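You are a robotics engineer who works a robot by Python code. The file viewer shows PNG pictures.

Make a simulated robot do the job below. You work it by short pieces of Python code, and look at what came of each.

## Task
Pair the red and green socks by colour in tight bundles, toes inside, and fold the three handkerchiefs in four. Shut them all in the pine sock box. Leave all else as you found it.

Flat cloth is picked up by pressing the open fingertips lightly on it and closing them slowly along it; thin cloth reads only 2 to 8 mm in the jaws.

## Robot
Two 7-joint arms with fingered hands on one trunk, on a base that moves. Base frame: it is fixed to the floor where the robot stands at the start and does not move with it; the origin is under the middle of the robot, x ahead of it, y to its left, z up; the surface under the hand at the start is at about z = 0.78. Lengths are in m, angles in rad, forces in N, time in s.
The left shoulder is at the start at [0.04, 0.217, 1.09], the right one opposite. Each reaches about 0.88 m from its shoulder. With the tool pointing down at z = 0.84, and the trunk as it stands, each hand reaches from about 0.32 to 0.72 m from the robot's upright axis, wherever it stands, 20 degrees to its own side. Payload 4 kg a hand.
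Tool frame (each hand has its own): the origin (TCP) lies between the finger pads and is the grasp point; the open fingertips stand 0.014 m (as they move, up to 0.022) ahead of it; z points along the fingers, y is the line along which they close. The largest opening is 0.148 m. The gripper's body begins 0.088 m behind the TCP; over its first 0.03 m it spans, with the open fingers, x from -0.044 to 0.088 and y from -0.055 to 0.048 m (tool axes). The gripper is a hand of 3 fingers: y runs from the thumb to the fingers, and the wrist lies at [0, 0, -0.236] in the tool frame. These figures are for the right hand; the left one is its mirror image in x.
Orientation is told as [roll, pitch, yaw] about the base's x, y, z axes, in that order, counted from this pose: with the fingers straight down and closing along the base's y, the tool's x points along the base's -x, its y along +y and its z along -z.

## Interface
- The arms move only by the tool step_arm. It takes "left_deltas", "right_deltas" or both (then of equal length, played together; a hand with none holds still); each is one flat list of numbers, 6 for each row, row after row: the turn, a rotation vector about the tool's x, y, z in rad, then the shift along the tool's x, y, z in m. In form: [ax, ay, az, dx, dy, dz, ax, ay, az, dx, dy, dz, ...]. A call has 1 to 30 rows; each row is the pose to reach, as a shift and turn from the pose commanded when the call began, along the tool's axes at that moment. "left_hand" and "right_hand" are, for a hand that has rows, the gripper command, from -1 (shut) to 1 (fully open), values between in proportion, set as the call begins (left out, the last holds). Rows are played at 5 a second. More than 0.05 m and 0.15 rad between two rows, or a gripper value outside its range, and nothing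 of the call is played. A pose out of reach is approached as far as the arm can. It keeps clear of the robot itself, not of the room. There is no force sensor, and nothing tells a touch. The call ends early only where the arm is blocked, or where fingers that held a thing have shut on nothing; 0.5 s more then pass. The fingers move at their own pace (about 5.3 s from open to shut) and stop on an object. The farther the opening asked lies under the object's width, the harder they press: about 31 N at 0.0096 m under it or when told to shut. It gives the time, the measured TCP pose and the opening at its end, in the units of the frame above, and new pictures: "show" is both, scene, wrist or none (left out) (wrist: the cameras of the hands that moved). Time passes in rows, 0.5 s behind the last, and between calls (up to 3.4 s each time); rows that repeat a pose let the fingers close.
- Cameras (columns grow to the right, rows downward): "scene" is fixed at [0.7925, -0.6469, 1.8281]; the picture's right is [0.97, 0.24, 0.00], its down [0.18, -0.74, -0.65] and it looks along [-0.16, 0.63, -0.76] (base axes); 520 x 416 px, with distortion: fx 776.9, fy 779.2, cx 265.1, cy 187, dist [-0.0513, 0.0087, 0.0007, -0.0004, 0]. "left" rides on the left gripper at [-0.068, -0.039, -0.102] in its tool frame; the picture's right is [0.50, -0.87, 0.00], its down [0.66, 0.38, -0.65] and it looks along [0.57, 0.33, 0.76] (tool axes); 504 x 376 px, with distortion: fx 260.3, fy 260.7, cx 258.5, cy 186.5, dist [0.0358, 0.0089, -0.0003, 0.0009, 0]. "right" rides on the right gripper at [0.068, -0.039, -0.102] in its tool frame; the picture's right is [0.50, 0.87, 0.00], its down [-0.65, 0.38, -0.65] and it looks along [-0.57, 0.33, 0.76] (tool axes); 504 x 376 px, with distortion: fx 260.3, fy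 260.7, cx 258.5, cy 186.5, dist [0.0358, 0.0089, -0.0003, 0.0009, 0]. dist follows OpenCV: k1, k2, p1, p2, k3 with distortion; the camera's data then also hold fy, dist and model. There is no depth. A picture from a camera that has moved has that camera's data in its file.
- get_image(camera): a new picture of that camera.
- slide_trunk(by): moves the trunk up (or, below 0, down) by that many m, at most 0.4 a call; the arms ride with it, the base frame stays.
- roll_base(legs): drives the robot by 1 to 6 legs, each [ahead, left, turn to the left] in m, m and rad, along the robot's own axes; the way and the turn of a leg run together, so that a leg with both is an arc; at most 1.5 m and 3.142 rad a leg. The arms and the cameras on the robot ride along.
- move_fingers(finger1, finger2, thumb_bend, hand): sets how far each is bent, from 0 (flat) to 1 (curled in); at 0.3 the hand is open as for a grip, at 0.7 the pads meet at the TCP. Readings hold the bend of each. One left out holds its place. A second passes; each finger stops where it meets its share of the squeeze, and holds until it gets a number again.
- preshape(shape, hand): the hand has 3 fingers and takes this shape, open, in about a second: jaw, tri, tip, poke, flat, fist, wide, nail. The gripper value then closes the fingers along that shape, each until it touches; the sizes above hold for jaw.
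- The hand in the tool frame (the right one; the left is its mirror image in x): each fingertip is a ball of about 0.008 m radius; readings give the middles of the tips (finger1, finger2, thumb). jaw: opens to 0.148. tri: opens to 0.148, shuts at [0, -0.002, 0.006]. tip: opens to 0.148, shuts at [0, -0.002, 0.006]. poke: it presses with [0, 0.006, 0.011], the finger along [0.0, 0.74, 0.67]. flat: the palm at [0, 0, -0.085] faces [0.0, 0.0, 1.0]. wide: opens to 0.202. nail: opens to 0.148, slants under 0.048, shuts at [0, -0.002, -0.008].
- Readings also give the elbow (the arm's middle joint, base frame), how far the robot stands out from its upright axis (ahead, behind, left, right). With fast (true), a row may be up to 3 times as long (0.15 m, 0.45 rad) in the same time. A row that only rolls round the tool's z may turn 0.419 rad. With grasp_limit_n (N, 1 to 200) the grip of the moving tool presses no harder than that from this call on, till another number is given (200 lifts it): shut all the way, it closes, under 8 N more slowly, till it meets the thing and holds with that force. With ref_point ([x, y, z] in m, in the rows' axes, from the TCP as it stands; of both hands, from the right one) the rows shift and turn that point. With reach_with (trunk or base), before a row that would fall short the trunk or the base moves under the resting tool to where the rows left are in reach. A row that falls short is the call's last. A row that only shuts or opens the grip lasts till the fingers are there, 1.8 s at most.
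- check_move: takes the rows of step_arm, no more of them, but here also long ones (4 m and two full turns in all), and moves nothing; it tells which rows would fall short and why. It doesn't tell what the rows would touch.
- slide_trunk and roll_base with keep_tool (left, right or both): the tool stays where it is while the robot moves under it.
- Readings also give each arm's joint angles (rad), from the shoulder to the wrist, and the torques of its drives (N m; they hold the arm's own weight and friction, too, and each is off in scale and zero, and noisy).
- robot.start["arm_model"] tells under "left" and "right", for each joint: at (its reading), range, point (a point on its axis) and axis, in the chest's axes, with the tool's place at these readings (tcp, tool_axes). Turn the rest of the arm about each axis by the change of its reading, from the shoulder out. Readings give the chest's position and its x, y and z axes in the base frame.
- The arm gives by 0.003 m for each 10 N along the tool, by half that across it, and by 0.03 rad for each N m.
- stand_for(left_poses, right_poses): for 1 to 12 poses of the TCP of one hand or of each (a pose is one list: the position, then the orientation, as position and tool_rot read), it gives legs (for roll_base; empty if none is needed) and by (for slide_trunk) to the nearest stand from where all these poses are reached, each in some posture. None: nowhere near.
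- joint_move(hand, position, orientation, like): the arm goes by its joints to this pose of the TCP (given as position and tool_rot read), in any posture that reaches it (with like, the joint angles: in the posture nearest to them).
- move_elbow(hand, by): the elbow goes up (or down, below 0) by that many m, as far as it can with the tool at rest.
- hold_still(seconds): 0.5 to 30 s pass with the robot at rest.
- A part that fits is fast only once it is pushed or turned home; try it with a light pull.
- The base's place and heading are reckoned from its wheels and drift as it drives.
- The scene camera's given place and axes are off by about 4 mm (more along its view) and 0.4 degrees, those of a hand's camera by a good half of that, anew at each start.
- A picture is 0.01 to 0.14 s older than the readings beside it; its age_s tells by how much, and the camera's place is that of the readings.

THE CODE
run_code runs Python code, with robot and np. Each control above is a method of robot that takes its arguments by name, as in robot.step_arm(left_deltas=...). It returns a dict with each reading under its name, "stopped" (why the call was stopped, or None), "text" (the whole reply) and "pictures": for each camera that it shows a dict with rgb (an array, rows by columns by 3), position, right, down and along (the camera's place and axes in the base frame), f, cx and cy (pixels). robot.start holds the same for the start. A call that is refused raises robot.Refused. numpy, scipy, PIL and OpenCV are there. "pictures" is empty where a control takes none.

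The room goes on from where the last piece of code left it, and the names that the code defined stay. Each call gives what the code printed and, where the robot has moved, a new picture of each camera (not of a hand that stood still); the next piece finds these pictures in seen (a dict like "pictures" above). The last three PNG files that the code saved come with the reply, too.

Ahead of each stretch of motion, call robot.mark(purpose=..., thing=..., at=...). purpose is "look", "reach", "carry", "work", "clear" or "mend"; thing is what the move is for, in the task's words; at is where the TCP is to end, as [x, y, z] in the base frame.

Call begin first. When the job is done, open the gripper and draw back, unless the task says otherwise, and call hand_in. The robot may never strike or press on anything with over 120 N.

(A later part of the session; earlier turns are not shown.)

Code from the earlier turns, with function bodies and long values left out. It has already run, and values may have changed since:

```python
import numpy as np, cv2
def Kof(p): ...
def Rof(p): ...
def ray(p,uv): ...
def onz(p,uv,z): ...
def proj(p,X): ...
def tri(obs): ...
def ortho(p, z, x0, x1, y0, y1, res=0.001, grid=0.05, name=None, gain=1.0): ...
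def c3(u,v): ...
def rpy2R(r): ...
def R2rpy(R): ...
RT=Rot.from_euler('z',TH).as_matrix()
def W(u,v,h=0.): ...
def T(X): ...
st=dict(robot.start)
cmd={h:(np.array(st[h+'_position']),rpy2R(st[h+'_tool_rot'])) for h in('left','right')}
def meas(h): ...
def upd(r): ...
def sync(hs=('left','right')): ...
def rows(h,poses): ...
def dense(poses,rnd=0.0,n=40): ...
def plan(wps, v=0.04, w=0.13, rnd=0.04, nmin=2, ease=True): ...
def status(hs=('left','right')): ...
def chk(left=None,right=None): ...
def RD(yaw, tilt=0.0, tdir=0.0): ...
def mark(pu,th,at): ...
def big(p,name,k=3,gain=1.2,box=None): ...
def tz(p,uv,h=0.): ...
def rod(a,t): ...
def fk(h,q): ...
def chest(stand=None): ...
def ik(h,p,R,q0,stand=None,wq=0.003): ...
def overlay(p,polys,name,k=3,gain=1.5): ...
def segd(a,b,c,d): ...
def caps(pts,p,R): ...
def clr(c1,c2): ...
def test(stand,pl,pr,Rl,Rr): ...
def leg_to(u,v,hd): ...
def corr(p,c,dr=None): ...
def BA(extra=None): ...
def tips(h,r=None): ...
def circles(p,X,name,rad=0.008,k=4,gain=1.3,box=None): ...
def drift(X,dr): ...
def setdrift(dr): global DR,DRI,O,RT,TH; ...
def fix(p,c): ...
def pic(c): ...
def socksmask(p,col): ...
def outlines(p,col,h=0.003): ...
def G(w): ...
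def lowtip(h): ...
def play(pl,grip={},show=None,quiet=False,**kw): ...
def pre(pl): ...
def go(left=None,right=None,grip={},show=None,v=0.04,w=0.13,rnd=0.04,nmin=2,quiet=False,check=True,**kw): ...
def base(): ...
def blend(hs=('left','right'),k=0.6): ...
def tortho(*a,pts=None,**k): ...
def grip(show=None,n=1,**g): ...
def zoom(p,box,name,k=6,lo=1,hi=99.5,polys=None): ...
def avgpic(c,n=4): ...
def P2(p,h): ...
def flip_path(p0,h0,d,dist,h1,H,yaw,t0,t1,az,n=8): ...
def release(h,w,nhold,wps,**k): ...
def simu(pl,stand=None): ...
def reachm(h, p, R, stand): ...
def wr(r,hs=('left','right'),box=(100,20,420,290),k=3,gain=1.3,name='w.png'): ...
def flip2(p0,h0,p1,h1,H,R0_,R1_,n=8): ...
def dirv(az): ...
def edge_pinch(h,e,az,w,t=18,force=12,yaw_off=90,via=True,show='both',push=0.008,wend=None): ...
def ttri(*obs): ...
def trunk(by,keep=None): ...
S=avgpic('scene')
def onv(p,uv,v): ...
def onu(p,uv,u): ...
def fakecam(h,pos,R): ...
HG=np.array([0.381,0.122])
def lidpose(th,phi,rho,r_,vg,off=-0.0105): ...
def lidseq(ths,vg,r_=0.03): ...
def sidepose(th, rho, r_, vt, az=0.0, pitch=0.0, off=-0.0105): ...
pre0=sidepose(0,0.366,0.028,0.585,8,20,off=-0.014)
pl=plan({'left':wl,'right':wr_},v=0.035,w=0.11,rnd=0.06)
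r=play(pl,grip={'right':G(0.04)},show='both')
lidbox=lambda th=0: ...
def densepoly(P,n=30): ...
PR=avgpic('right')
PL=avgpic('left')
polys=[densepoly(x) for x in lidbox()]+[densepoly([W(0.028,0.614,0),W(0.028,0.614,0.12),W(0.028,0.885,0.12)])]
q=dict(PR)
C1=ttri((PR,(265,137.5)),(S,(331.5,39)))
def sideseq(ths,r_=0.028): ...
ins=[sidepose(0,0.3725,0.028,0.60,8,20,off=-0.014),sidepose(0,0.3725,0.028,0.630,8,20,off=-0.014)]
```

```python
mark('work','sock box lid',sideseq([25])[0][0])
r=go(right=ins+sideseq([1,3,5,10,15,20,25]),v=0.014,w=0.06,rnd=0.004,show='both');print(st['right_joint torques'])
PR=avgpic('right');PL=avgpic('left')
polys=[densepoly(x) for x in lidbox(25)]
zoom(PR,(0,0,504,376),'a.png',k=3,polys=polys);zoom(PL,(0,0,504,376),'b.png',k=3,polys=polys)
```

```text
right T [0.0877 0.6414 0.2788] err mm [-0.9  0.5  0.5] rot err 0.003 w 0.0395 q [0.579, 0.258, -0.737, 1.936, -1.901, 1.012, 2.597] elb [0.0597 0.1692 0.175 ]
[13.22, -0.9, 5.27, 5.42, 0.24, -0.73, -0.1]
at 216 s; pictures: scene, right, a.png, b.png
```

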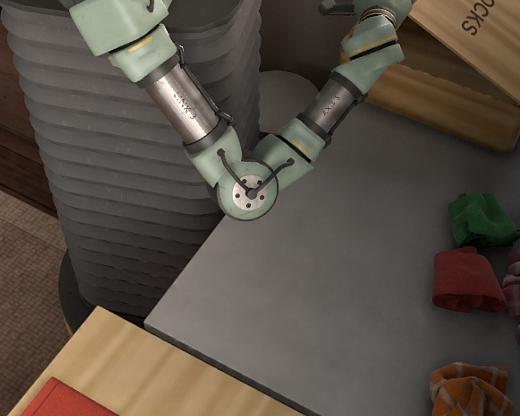

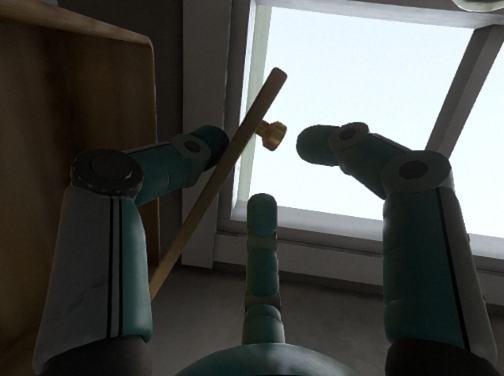

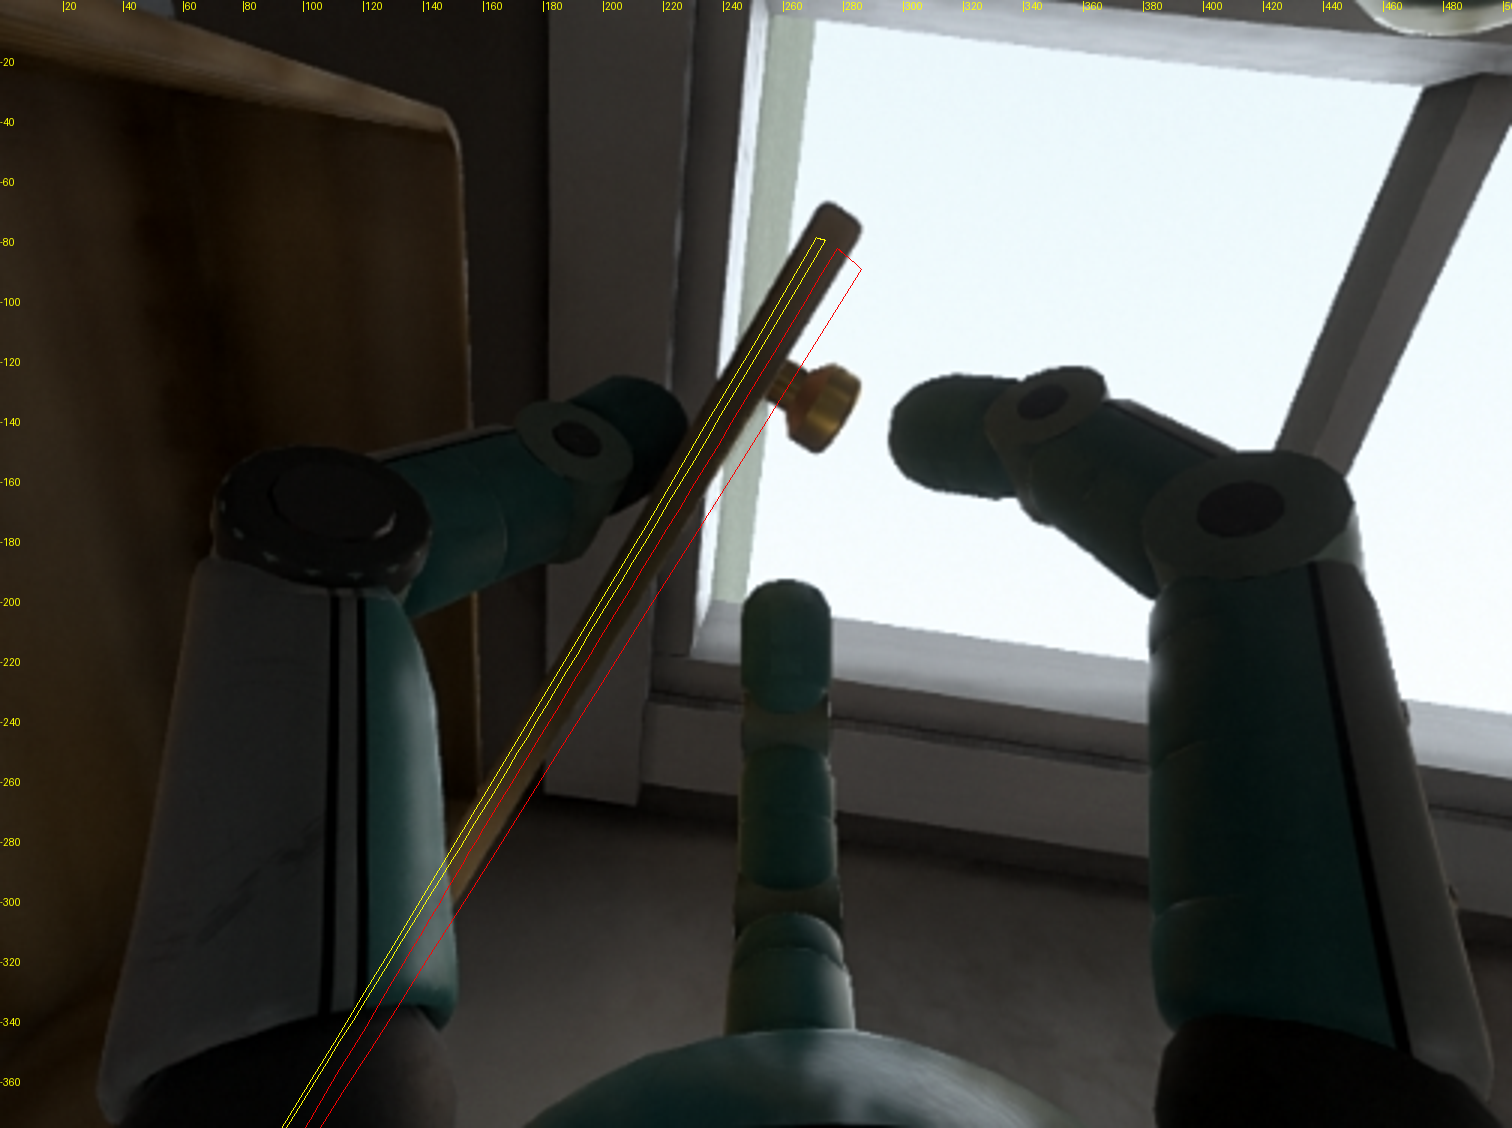

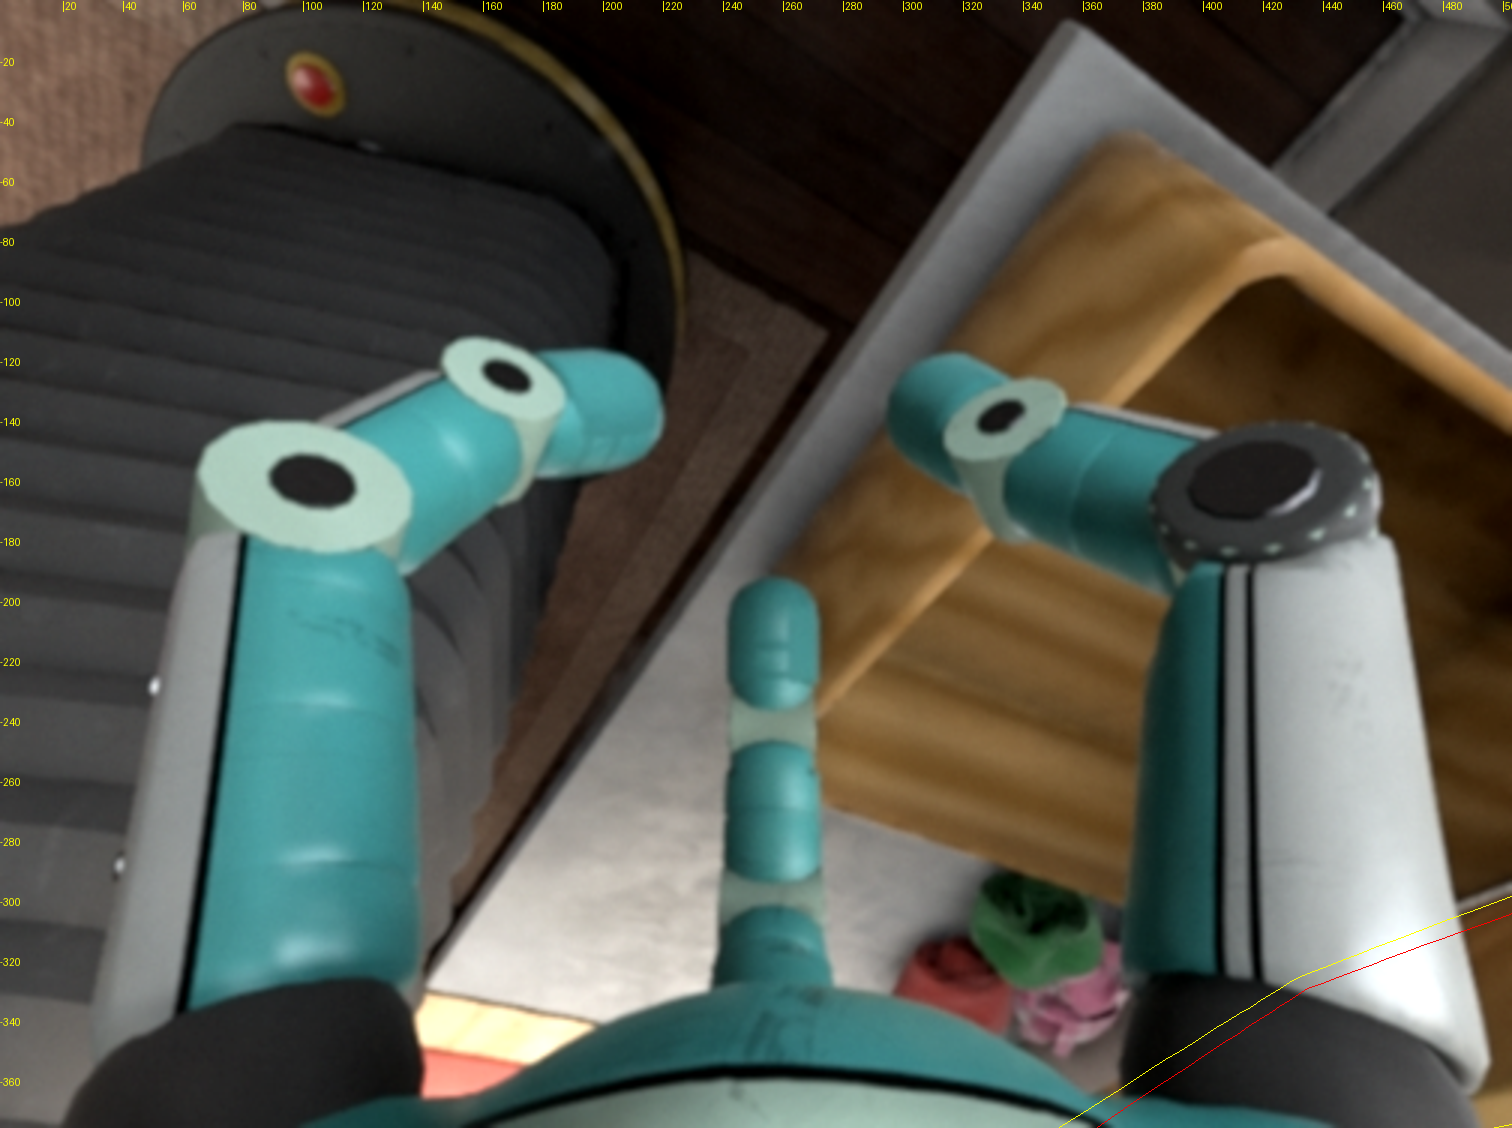

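```python
status()
```

```text
left T [-0.0775  0.8095  0.213 ] err mm [-2.5  0.2  3. ] rot err 0.003 w 0.044 q [1.515, 1.389, -1.546, 2.433, -2.231, 1.904, 1.171] elb [-0.3145  0.9537  0.458 ]
right T [0.0877 0.6414 0.2788] err mm [-0.9  0.5  0.5] rot err 0.003 w 0.0395 q [0.579, 0.258, -0.737, 1.936, -1.901, 1.012, 2.597] elb [0.0597 0.1692 0.175 ]
at 216 s; pictures: none, as the robot has not moved
```

```python
sq=sideseq([30,35,40,45,50,55,60,65,70,75,80,85,88])
mark('work','lid of the pine sock box',sq[-1][0])
r=go(right=sq,v=0.025,w=0.08,rnd=0.004,show='both')
print(tips('right'))
p=pic('scene');zoom(p,(300,0,520,260),'a.png',k=4,polys=lidbox(88))
p=pic('right');zoom(p,(0,0,504,376),'b.png',k=2,polys=lidbox(88))
p=pic('left');zoom(p,(0,0,504,376),'c.png',k=2,polys=lidbox(88))
```

```text
right T [0.3866 0.6294 0.4004] err mm [-0.4 -0.1  1.3] rot err 0.002 w 0.038 q [1.152, 0.417, -1.187, 1.297, 0.157, 0.377, 2.433] elb [0.1749 0.1552 0.332 ]
[[1.0109 0.4091 1.2047]
 [1.0158 0.4203 1.1578]
 [0.9774 0.4336 1.1817]]
at 223 s; pictures: scene, right, a.png, b.png, c.png
```

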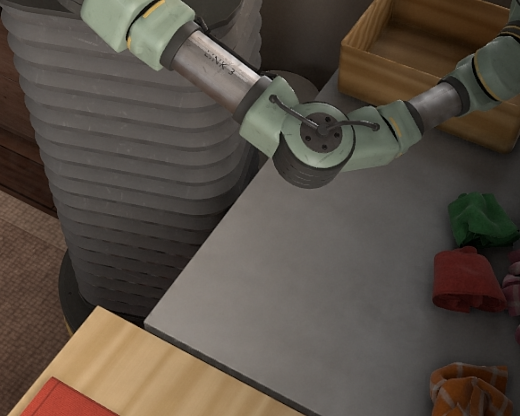

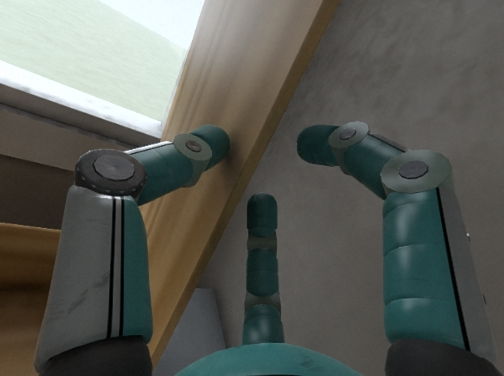

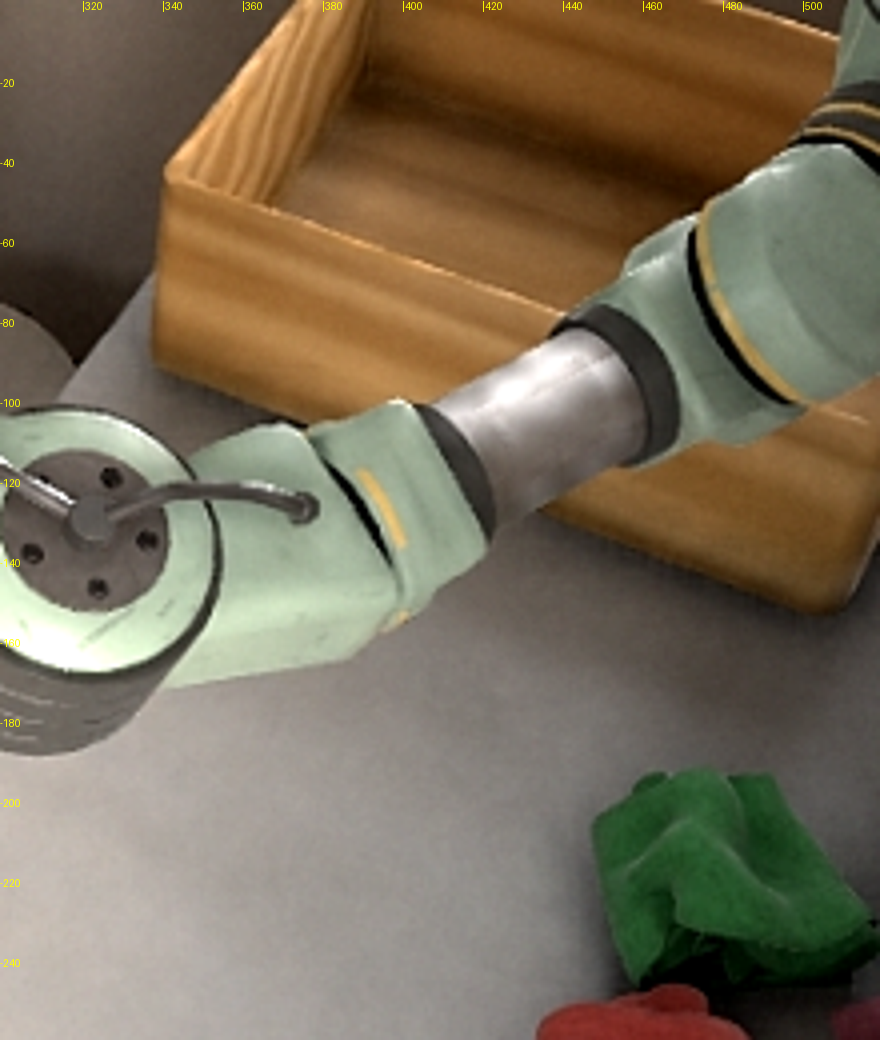

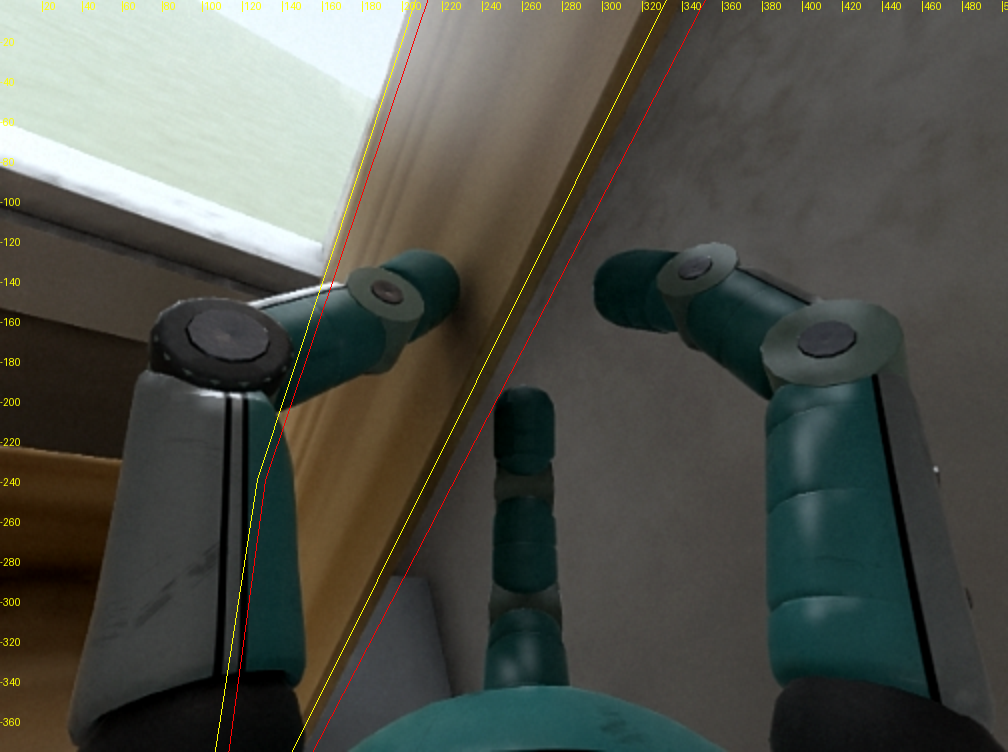

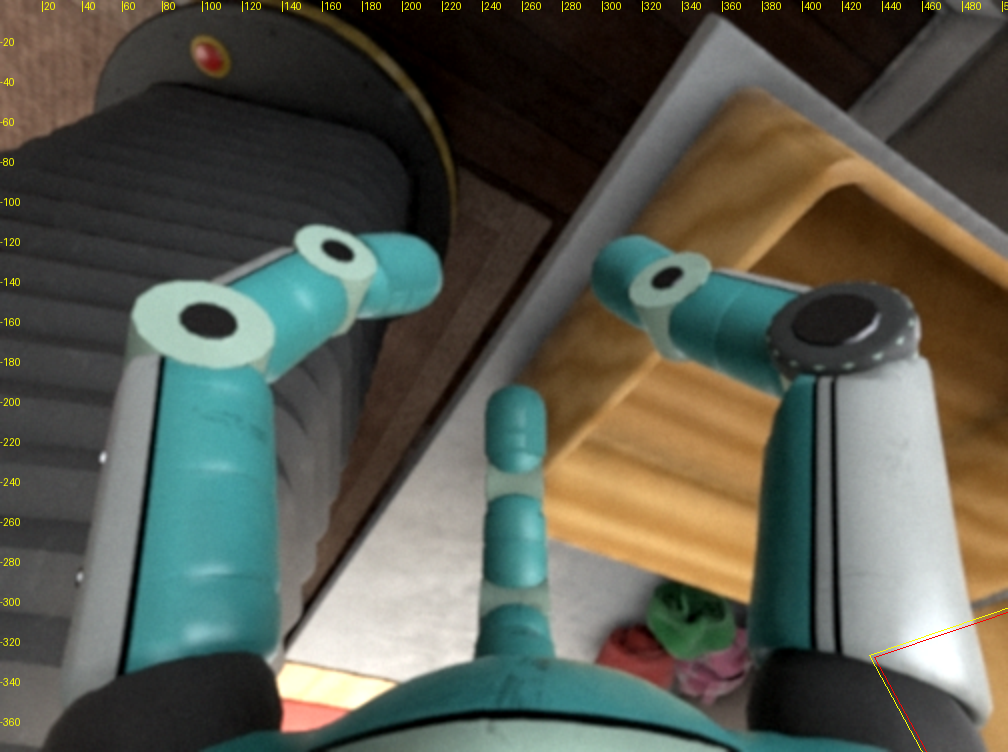

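```python
sq=sideseq([91,94])
r=go(right=sq,v=0.012,w=0.05,rnd=0.004)
p=pic('right');zoom(p,(0,0,504,376),'b.png',k=2,polys=[lidbox(t)[0] for t in (94,97,100,103)])
```

```text
right T [0.4148 0.6284 0.3929] err mm [-0.   0.   1.1] rot err 0.003 w 0.0377 q [1.173, 0.4, -1.203, 1.229, 0.216, 0.342, 2.512] elb [0.1771 0.1621 0.337 ]
at 225 s; pictures: scene, right, b.png
```

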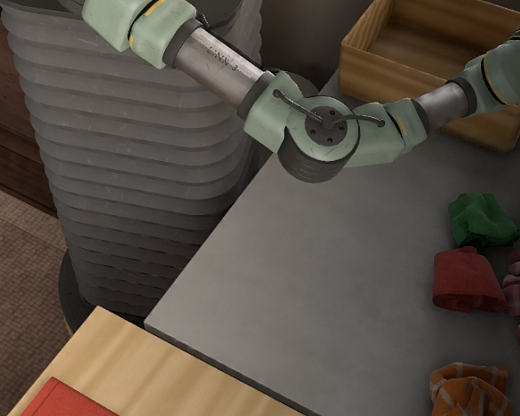

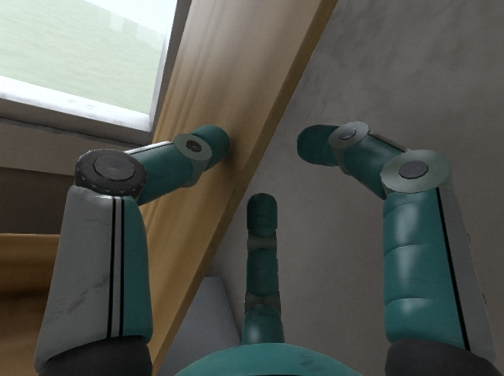

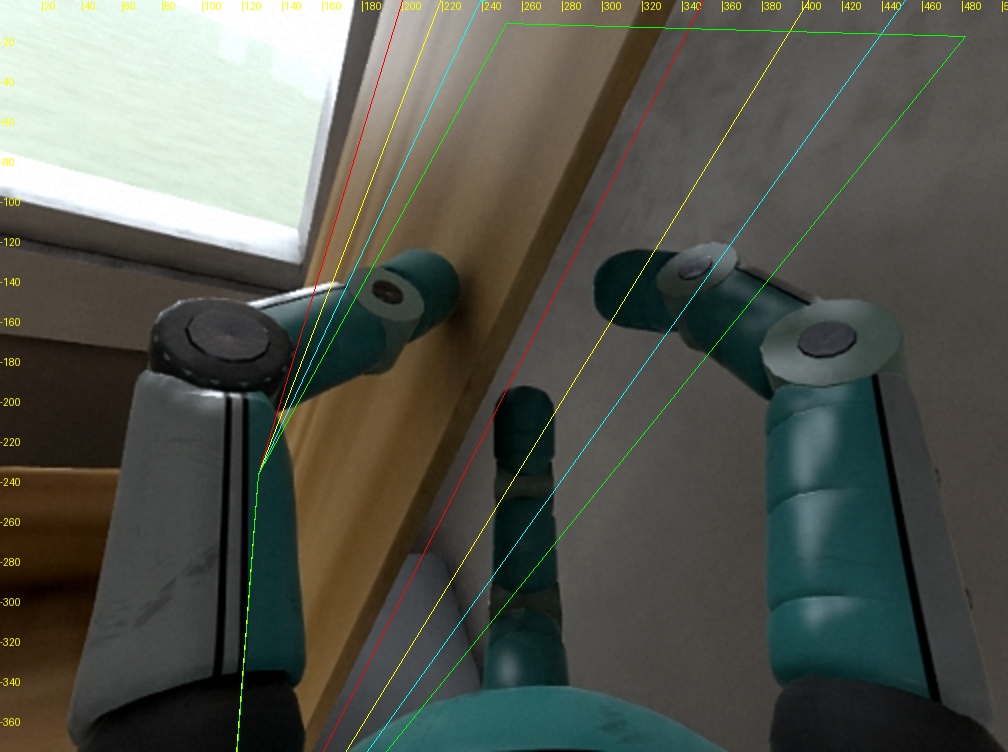

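```python
s0=avgpic('scene')
sq=sideseq([96.5,99])
r=go(right=sq,v=0.01,w=0.05,rnd=0.004)
p=pic('right');zoom(p,(0,0,504,376),'b.png',k=2,polys=[lidbox(t)[0] for t in (99,102,105,108)])
s1=avgpic('scene')
import cv2
def shift(a,b,box):
    A=a['rgb'][box[1]:box[3],box[0]:box[2]].astype(np.float32).mean(2);B=b['rgb'][box[1]:box[3],box[0]:box[2]].astype(np.float32).mean(2)
    return np.round(cv2.phaseCorrelate(A,B,cv2.createHanningWindow(A.shape[::-1],cv2.CV_32F))[0],2)
print(shift(s0,s1,(325,15,385,95)))
```

```text
right T [0.4369 0.6277 0.3849] err mm [-0.1  0.3  1.3] rot err 0.005 w 0.0377 q [1.197, 0.384, -1.229, 1.169, 0.265, 0.314, 2.581] elb [0.1793 0.1689 0.343 ]
[-0.03 -0.07]
at 226 s; pictures: scene, right, b.png
```

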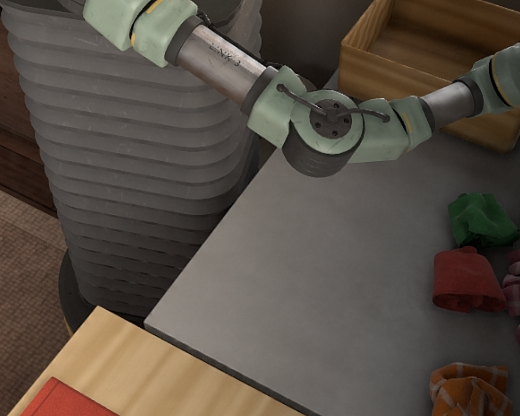

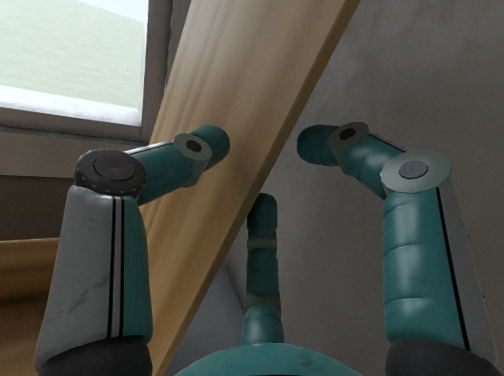

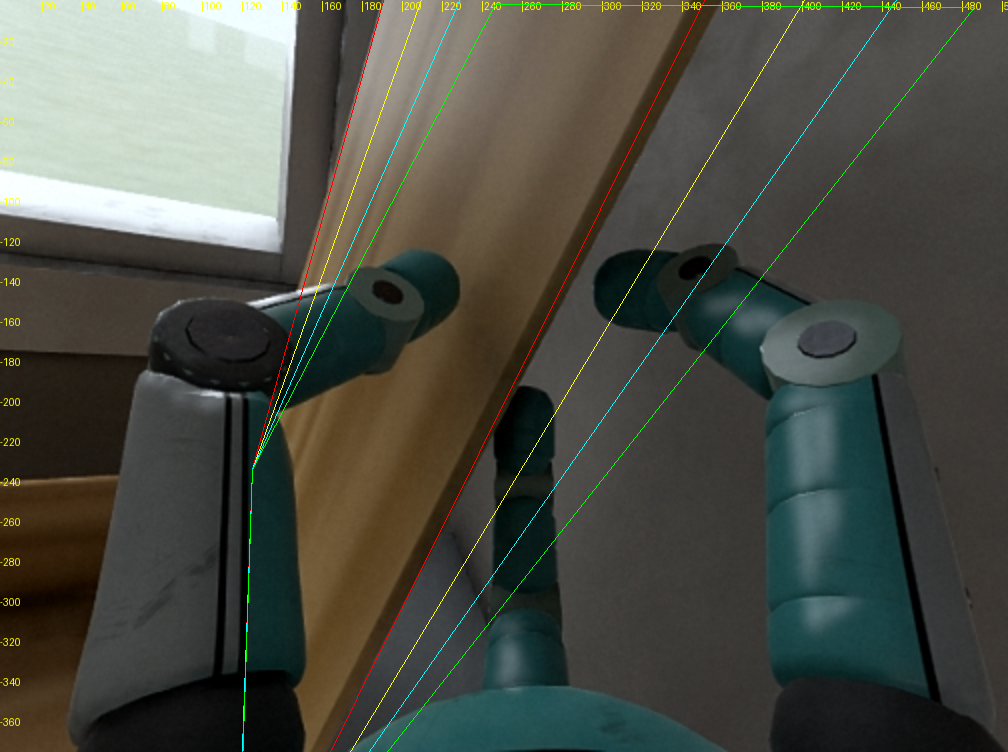

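```python
for t in tips('right'):
    x=T(t);d=x[[0,2]]-np.array(HG);rho=np.linalg.norm(d);ang=np.degrees(np.arctan2(d[1],-d[0]))
    print(np.round(x,4),round(rho,3),round(ang,2),'ball half angle',round(np.degrees(0.008/rho),2))
p=avgpic('right');zoom(p,(170,90,370,290),'b.png',k=5,polys=[lidbox(t)[k] for t in (100,) for k in (0,1)])
```

```text
[0.4556 0.6232 0.4066] 0.294 104.68 ball half angle 1.56
[0.448  0.6353 0.3603] 0.248 105.7 ball half angle 1.85
[0.4127 0.6409 0.3926] 0.272 96.69 ball half angle 1.68
at 226 s; pictures: b.png
```

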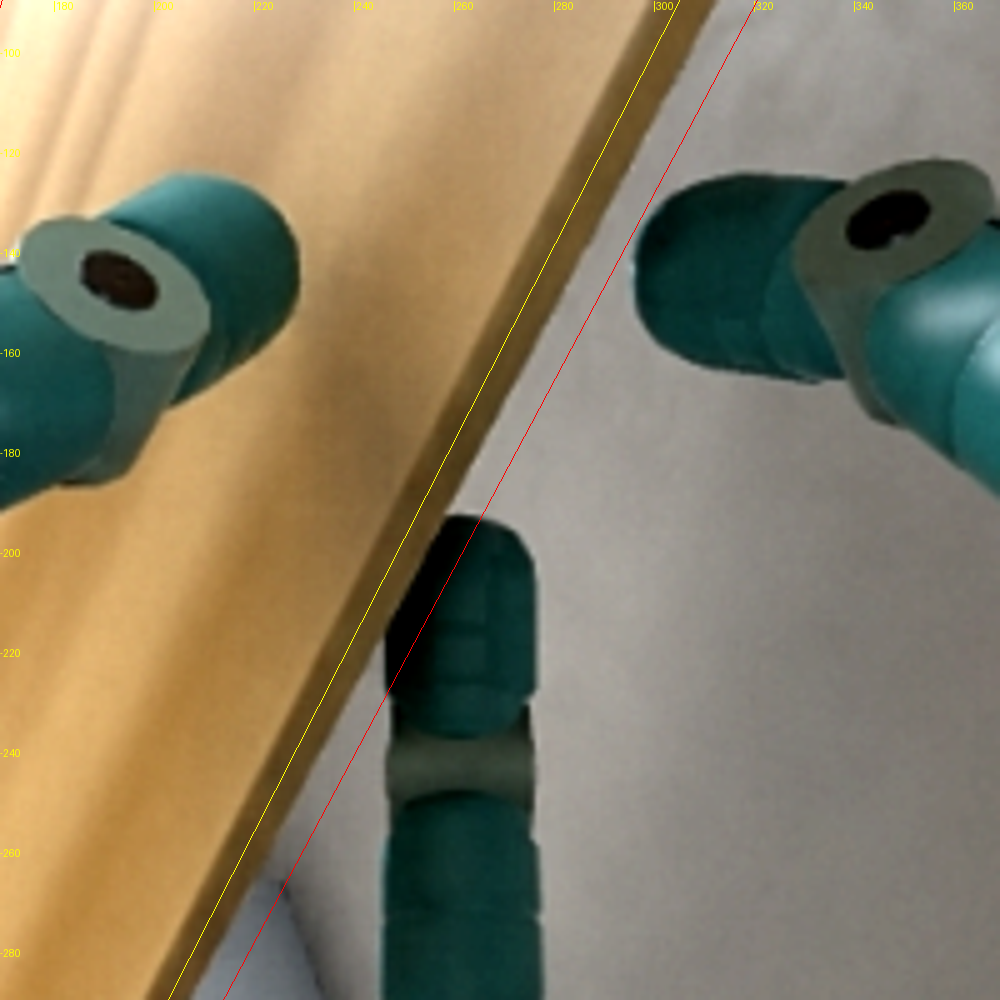

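```python
p0,R0=cmd['right']
wps=[(p0+RT@np.array([0,-0.06,0]),R0),(W(0.32,0.38,0.35),RD(15))]
pl=plan({'right':wps});print(len(pl['right']),pre(pl))
```

```text
25 True
at 226 s; pictures: scene
```

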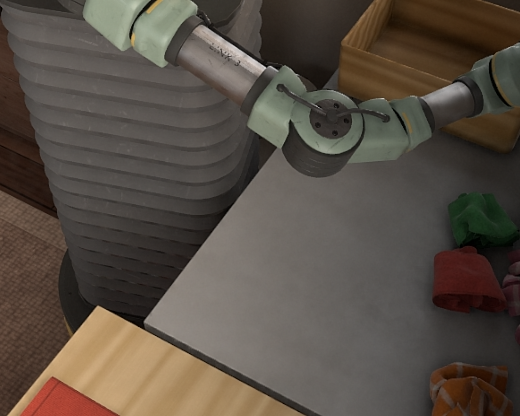

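```python
S=(-0.247,0.30,-4,1.09)
qL=np.array(st['left_joint angles'])
try:
    for nm,p,R in[('green',(0.39,0.43,0.02),RD(120)),('red',(0.40,0.305,0.02),RD(115)),('b1',(0.30,0.70,0.04),RD(90,10,20)),('b2',(0.30,0.80,0.04),RD(90,15,30)),('b2b',(0.30,0.80,0.04),RD(90,20,30)),('b2up',(0.28,0.79,0.2),RD(90,20,30)),('f',(0.1,0.8,0.04),RD(90))]:
        q,e,pts=ik('left',W(*p),R,qL,S);print(nm,round(reachm('left',W(*p),R,S),3),round(e,4),np.round(q,2))
except Exception as e: print(e)
```

```text
green 0.04 0.0002 [ 1.49  0.36 -1.59  1.   -2.17  1.8   0.67]
red 0.001 0.0006 [ 1.49 -0.01 -1.58  0.59 -2.17  1.81  0.54]
b1 0.144 0.0001 [ 1.55  1.11 -1.66  1.62 -2.21  1.63  0.11]
b2 0.121 0.0002 [ 1.54  1.23 -1.66  1.5  -2.23  1.54 -0.06]
b2b 0.14 0.0001 [ 1.53  1.26 -1.66  1.6  -2.31  1.47  0.05]
b2up 0.15 0.0001 [ 1.93  1.27 -1.67  1.65 -2.37  1.96 -0.22]
f 0.154 0.0001 [ 1.45  1.64 -1.56  1.96 -2.15  1.76 -0.15]
at 226 s; pictures: none, as the robot has not moved
```

```python
mark('clear','lid of the pine sock box',wps[-1][0])
go(right=wps,v=0.04,w=0.13,rnd=0.03)
lg=leg_to(-0.247,0.29,-4);print(lg)
mark('reach','green socks',W(0.39,0.43,0.2))
r=upd(robot.roll_base(legs=[lg]));print(r['stopped']);sync();base();status()
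```

```text
right T [0.3192 0.3808 0.3515] err mm [-0.5  0.9  1.5] rot err 0.007 w 0.0377 q [2.169, 0.447, -2.211, 1.45, -1.447, 1.574, 1.909] elb [0.1511 0.1328 0.639 ]
[0.008980140157458289, -0.08594167109890984, -0.37830380199641067]
None
base [-0.2558  0.2857] -4.6 chest z 1.246
left T [0.0928 0.619  0.2131] err mm [0. 0. 0.] rot err 0.0 w 0.044 q [1.497, 1.401, -1.555, 2.375, -2.222, 1.864, 1.126] elb [-0.0754  0.844   0.456 ]
right T [0.2968 0.0712 0.3509] err mm [0. 0. 0.] rot err 0.0 w 0.0377 q [2.136, 0.4, -2.208, 1.381, -1.438, 1.585, 1.887] elb [ 0.0595 -0.0784  0.632 ]
at 235 s; pictures: scene, right, left
```

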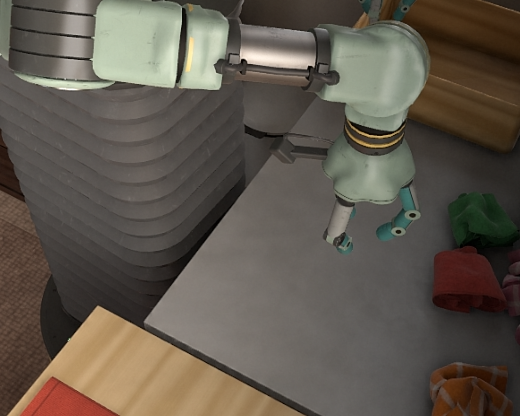

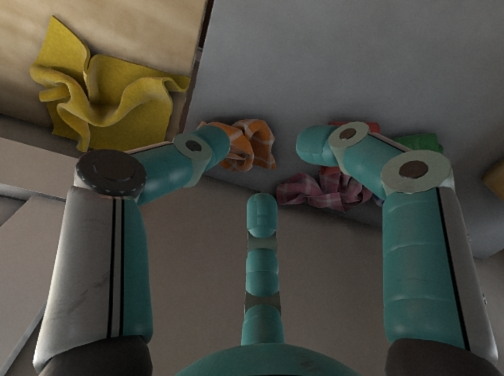

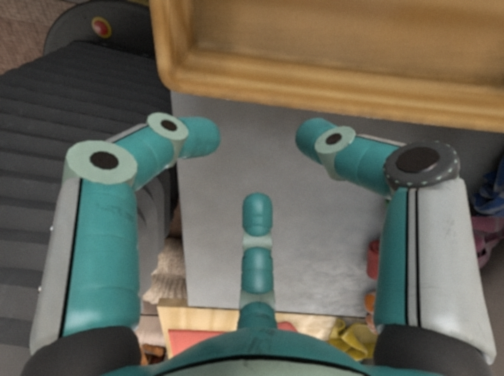

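```python
p=avgpic('scene');circles(p,tips('right'),'a.png',k=8,box=(310,190,430,270))
p=avgpic('left');
bx=[W(0.019,0.615,0.12),W(0.378,0.615,0.12)];bx0=[W(0.019,0.615,0.0),W(0.378,0.615,0.0)]
zoom(p,(0,0,504,376),'b.png',k=3,polys=[densepoly(bx),densepoly(bx0),densepoly([W(0,0.7),W(0,0),W(0.6,0)])])
p=avgpic('right');zoom(p,(0,0,504,376),'c.png',k=3,polys=[densepoly([W(0.2,0),W(0.6,0),W(0.6,0.6)])])
print(DR)
```

```text
[0.0045 0.0003 0.0032]
at 235 s; pictures: a.png, b.png, c.png
```

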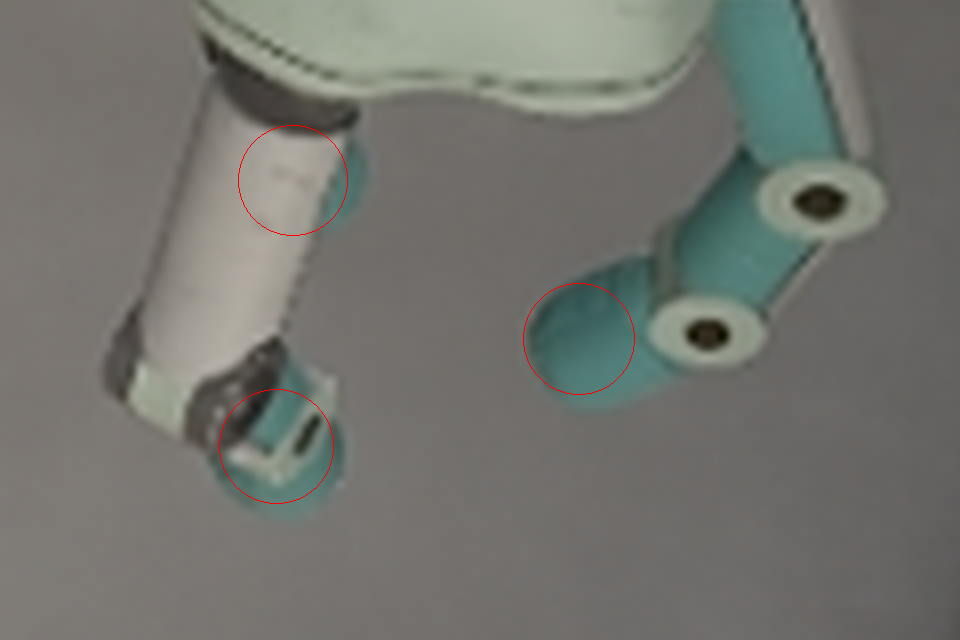

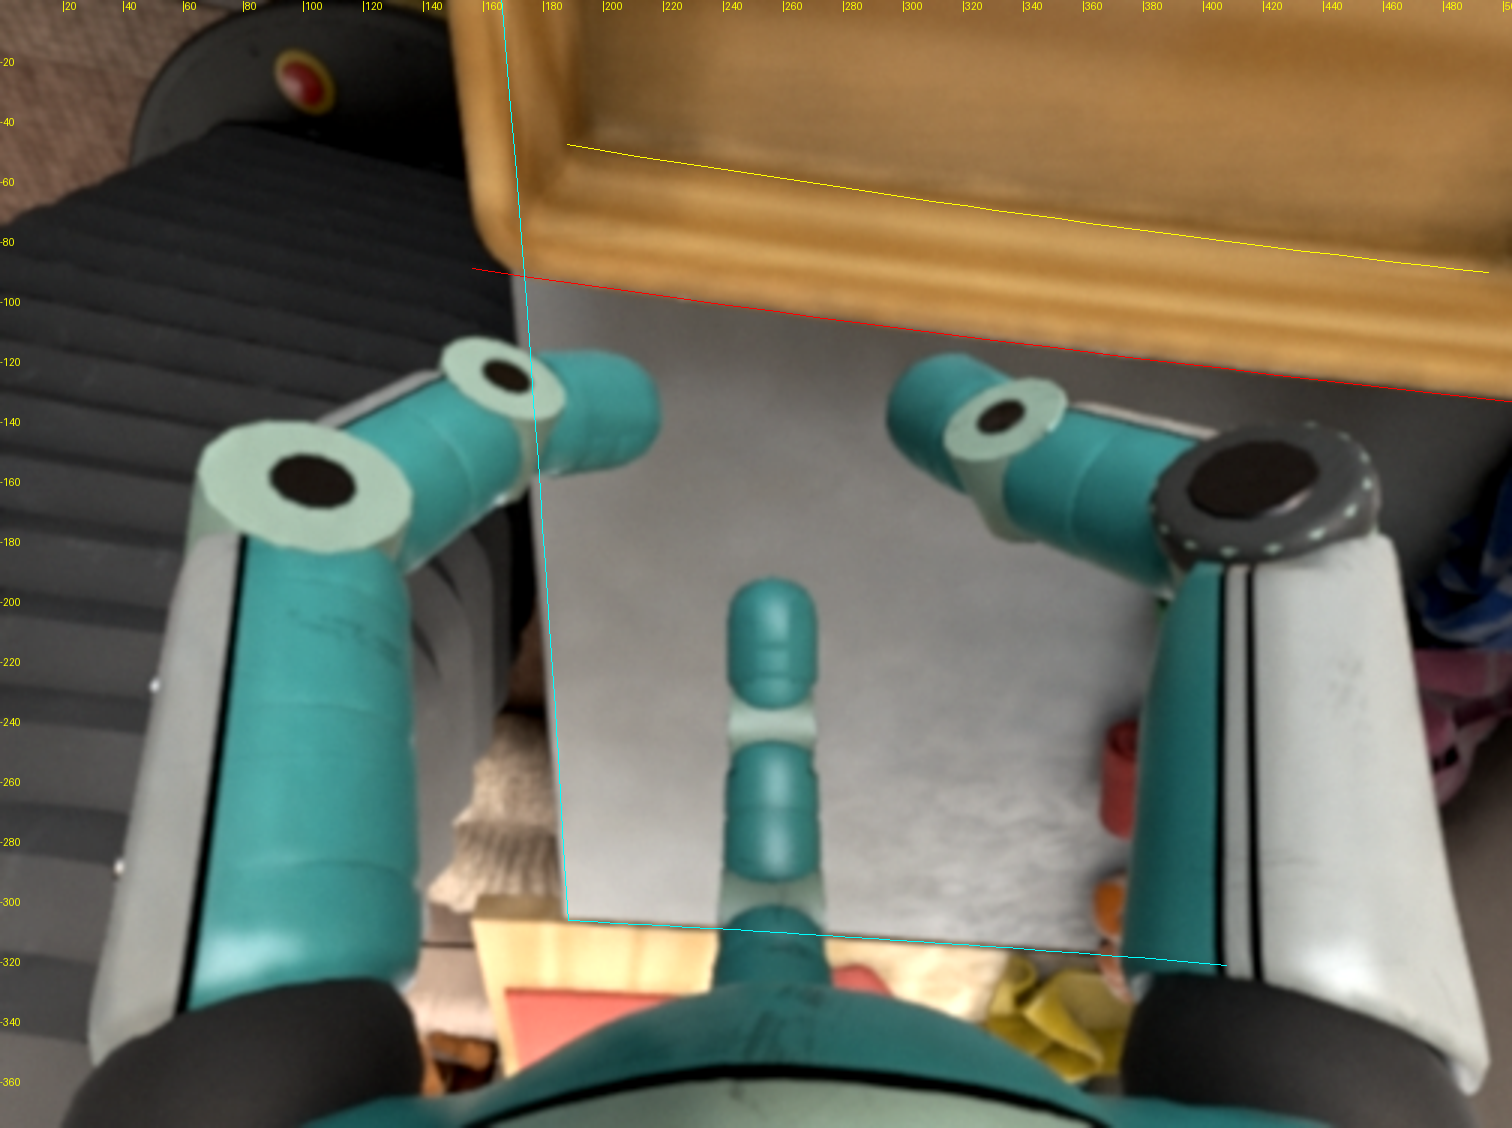

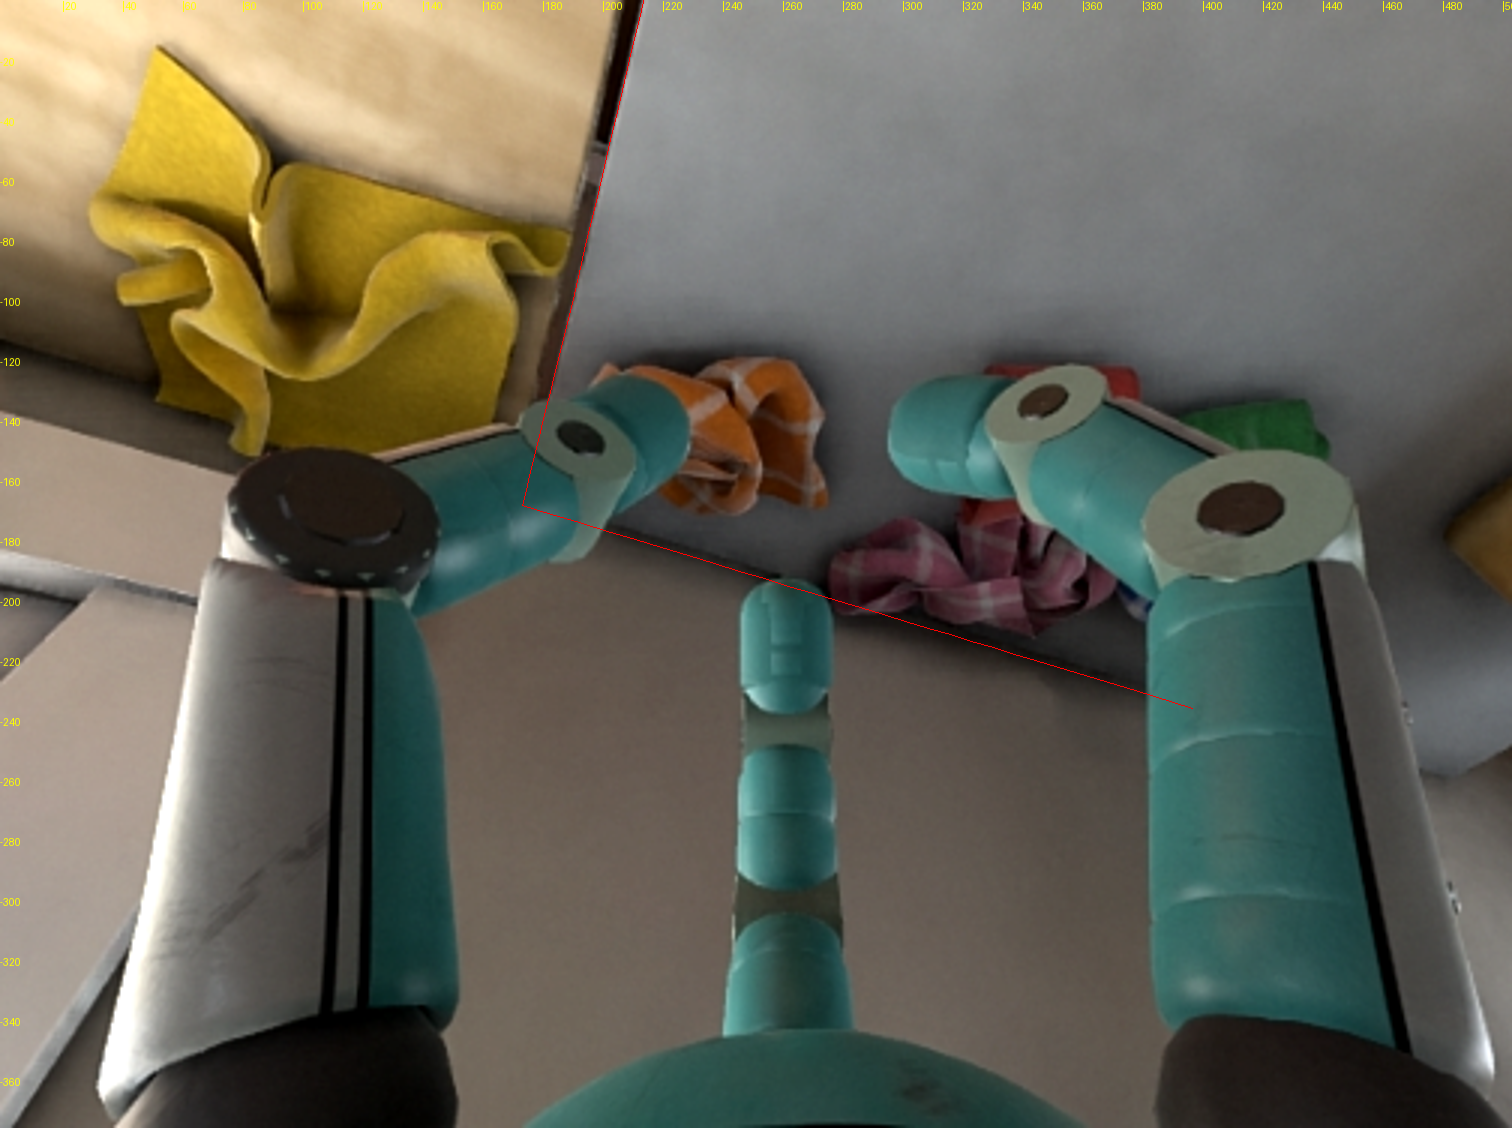

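```python
setdrift(DR+[0.0015,-0.001,0])
p=avgpic('scene');circles(p,tips('right'),'c.png',k=8,box=(310,190,430,270))
mark('reach','green socks',W(0.39,0.43,0.02))
go(left=[(W(0.365,0.435,0.275),RD(120,8,0))],grip={'left':G(0.10)},v=0.045)
trunk(-0.17)
base()
p=avgpic('left');tortho(p,0.03,0.28,0.60,0.20,0.60,0.0004,0.02,'a.png',1.6)
p=avgpic('right');tortho(p,0.02,0.36,0.62,0.0,0.42,0.0004,0.02,'b.png',1.6)
```

```text
left T [0.366  0.4358 0.2745] err mm [ 1.1  0.5 -0.5] rot err 0.005 w 0.099 q [1.637, 0.572, -1.539, 1.438, -2.251, 1.902, 0.859] elb [0.1425 0.643  0.484 ]
left T [0.3656 0.4355 0.1063] err mm [0.7 0.3 1.2] rot err 0.005 w 0.099 q [1.651, 0.571, -1.56, 1.435, -2.231, 1.887, 0.866] elb [0.1416 0.6427 0.318 ]
right T [0.2985 0.0692 0.1823] err mm [-0.4 -1.4  1.3] rot err 0.003 w 0.0377 q [2.143, 0.4, -2.211, 1.382, -1.436, 1.587, 1.885] elb [ 0.06   -0.0782  0.464 ]
base [-0.2541  0.2852] -4.6 chest z 1.0761
at 241 s; pictures: scene, right, left, c.png, a.png, b.png
```

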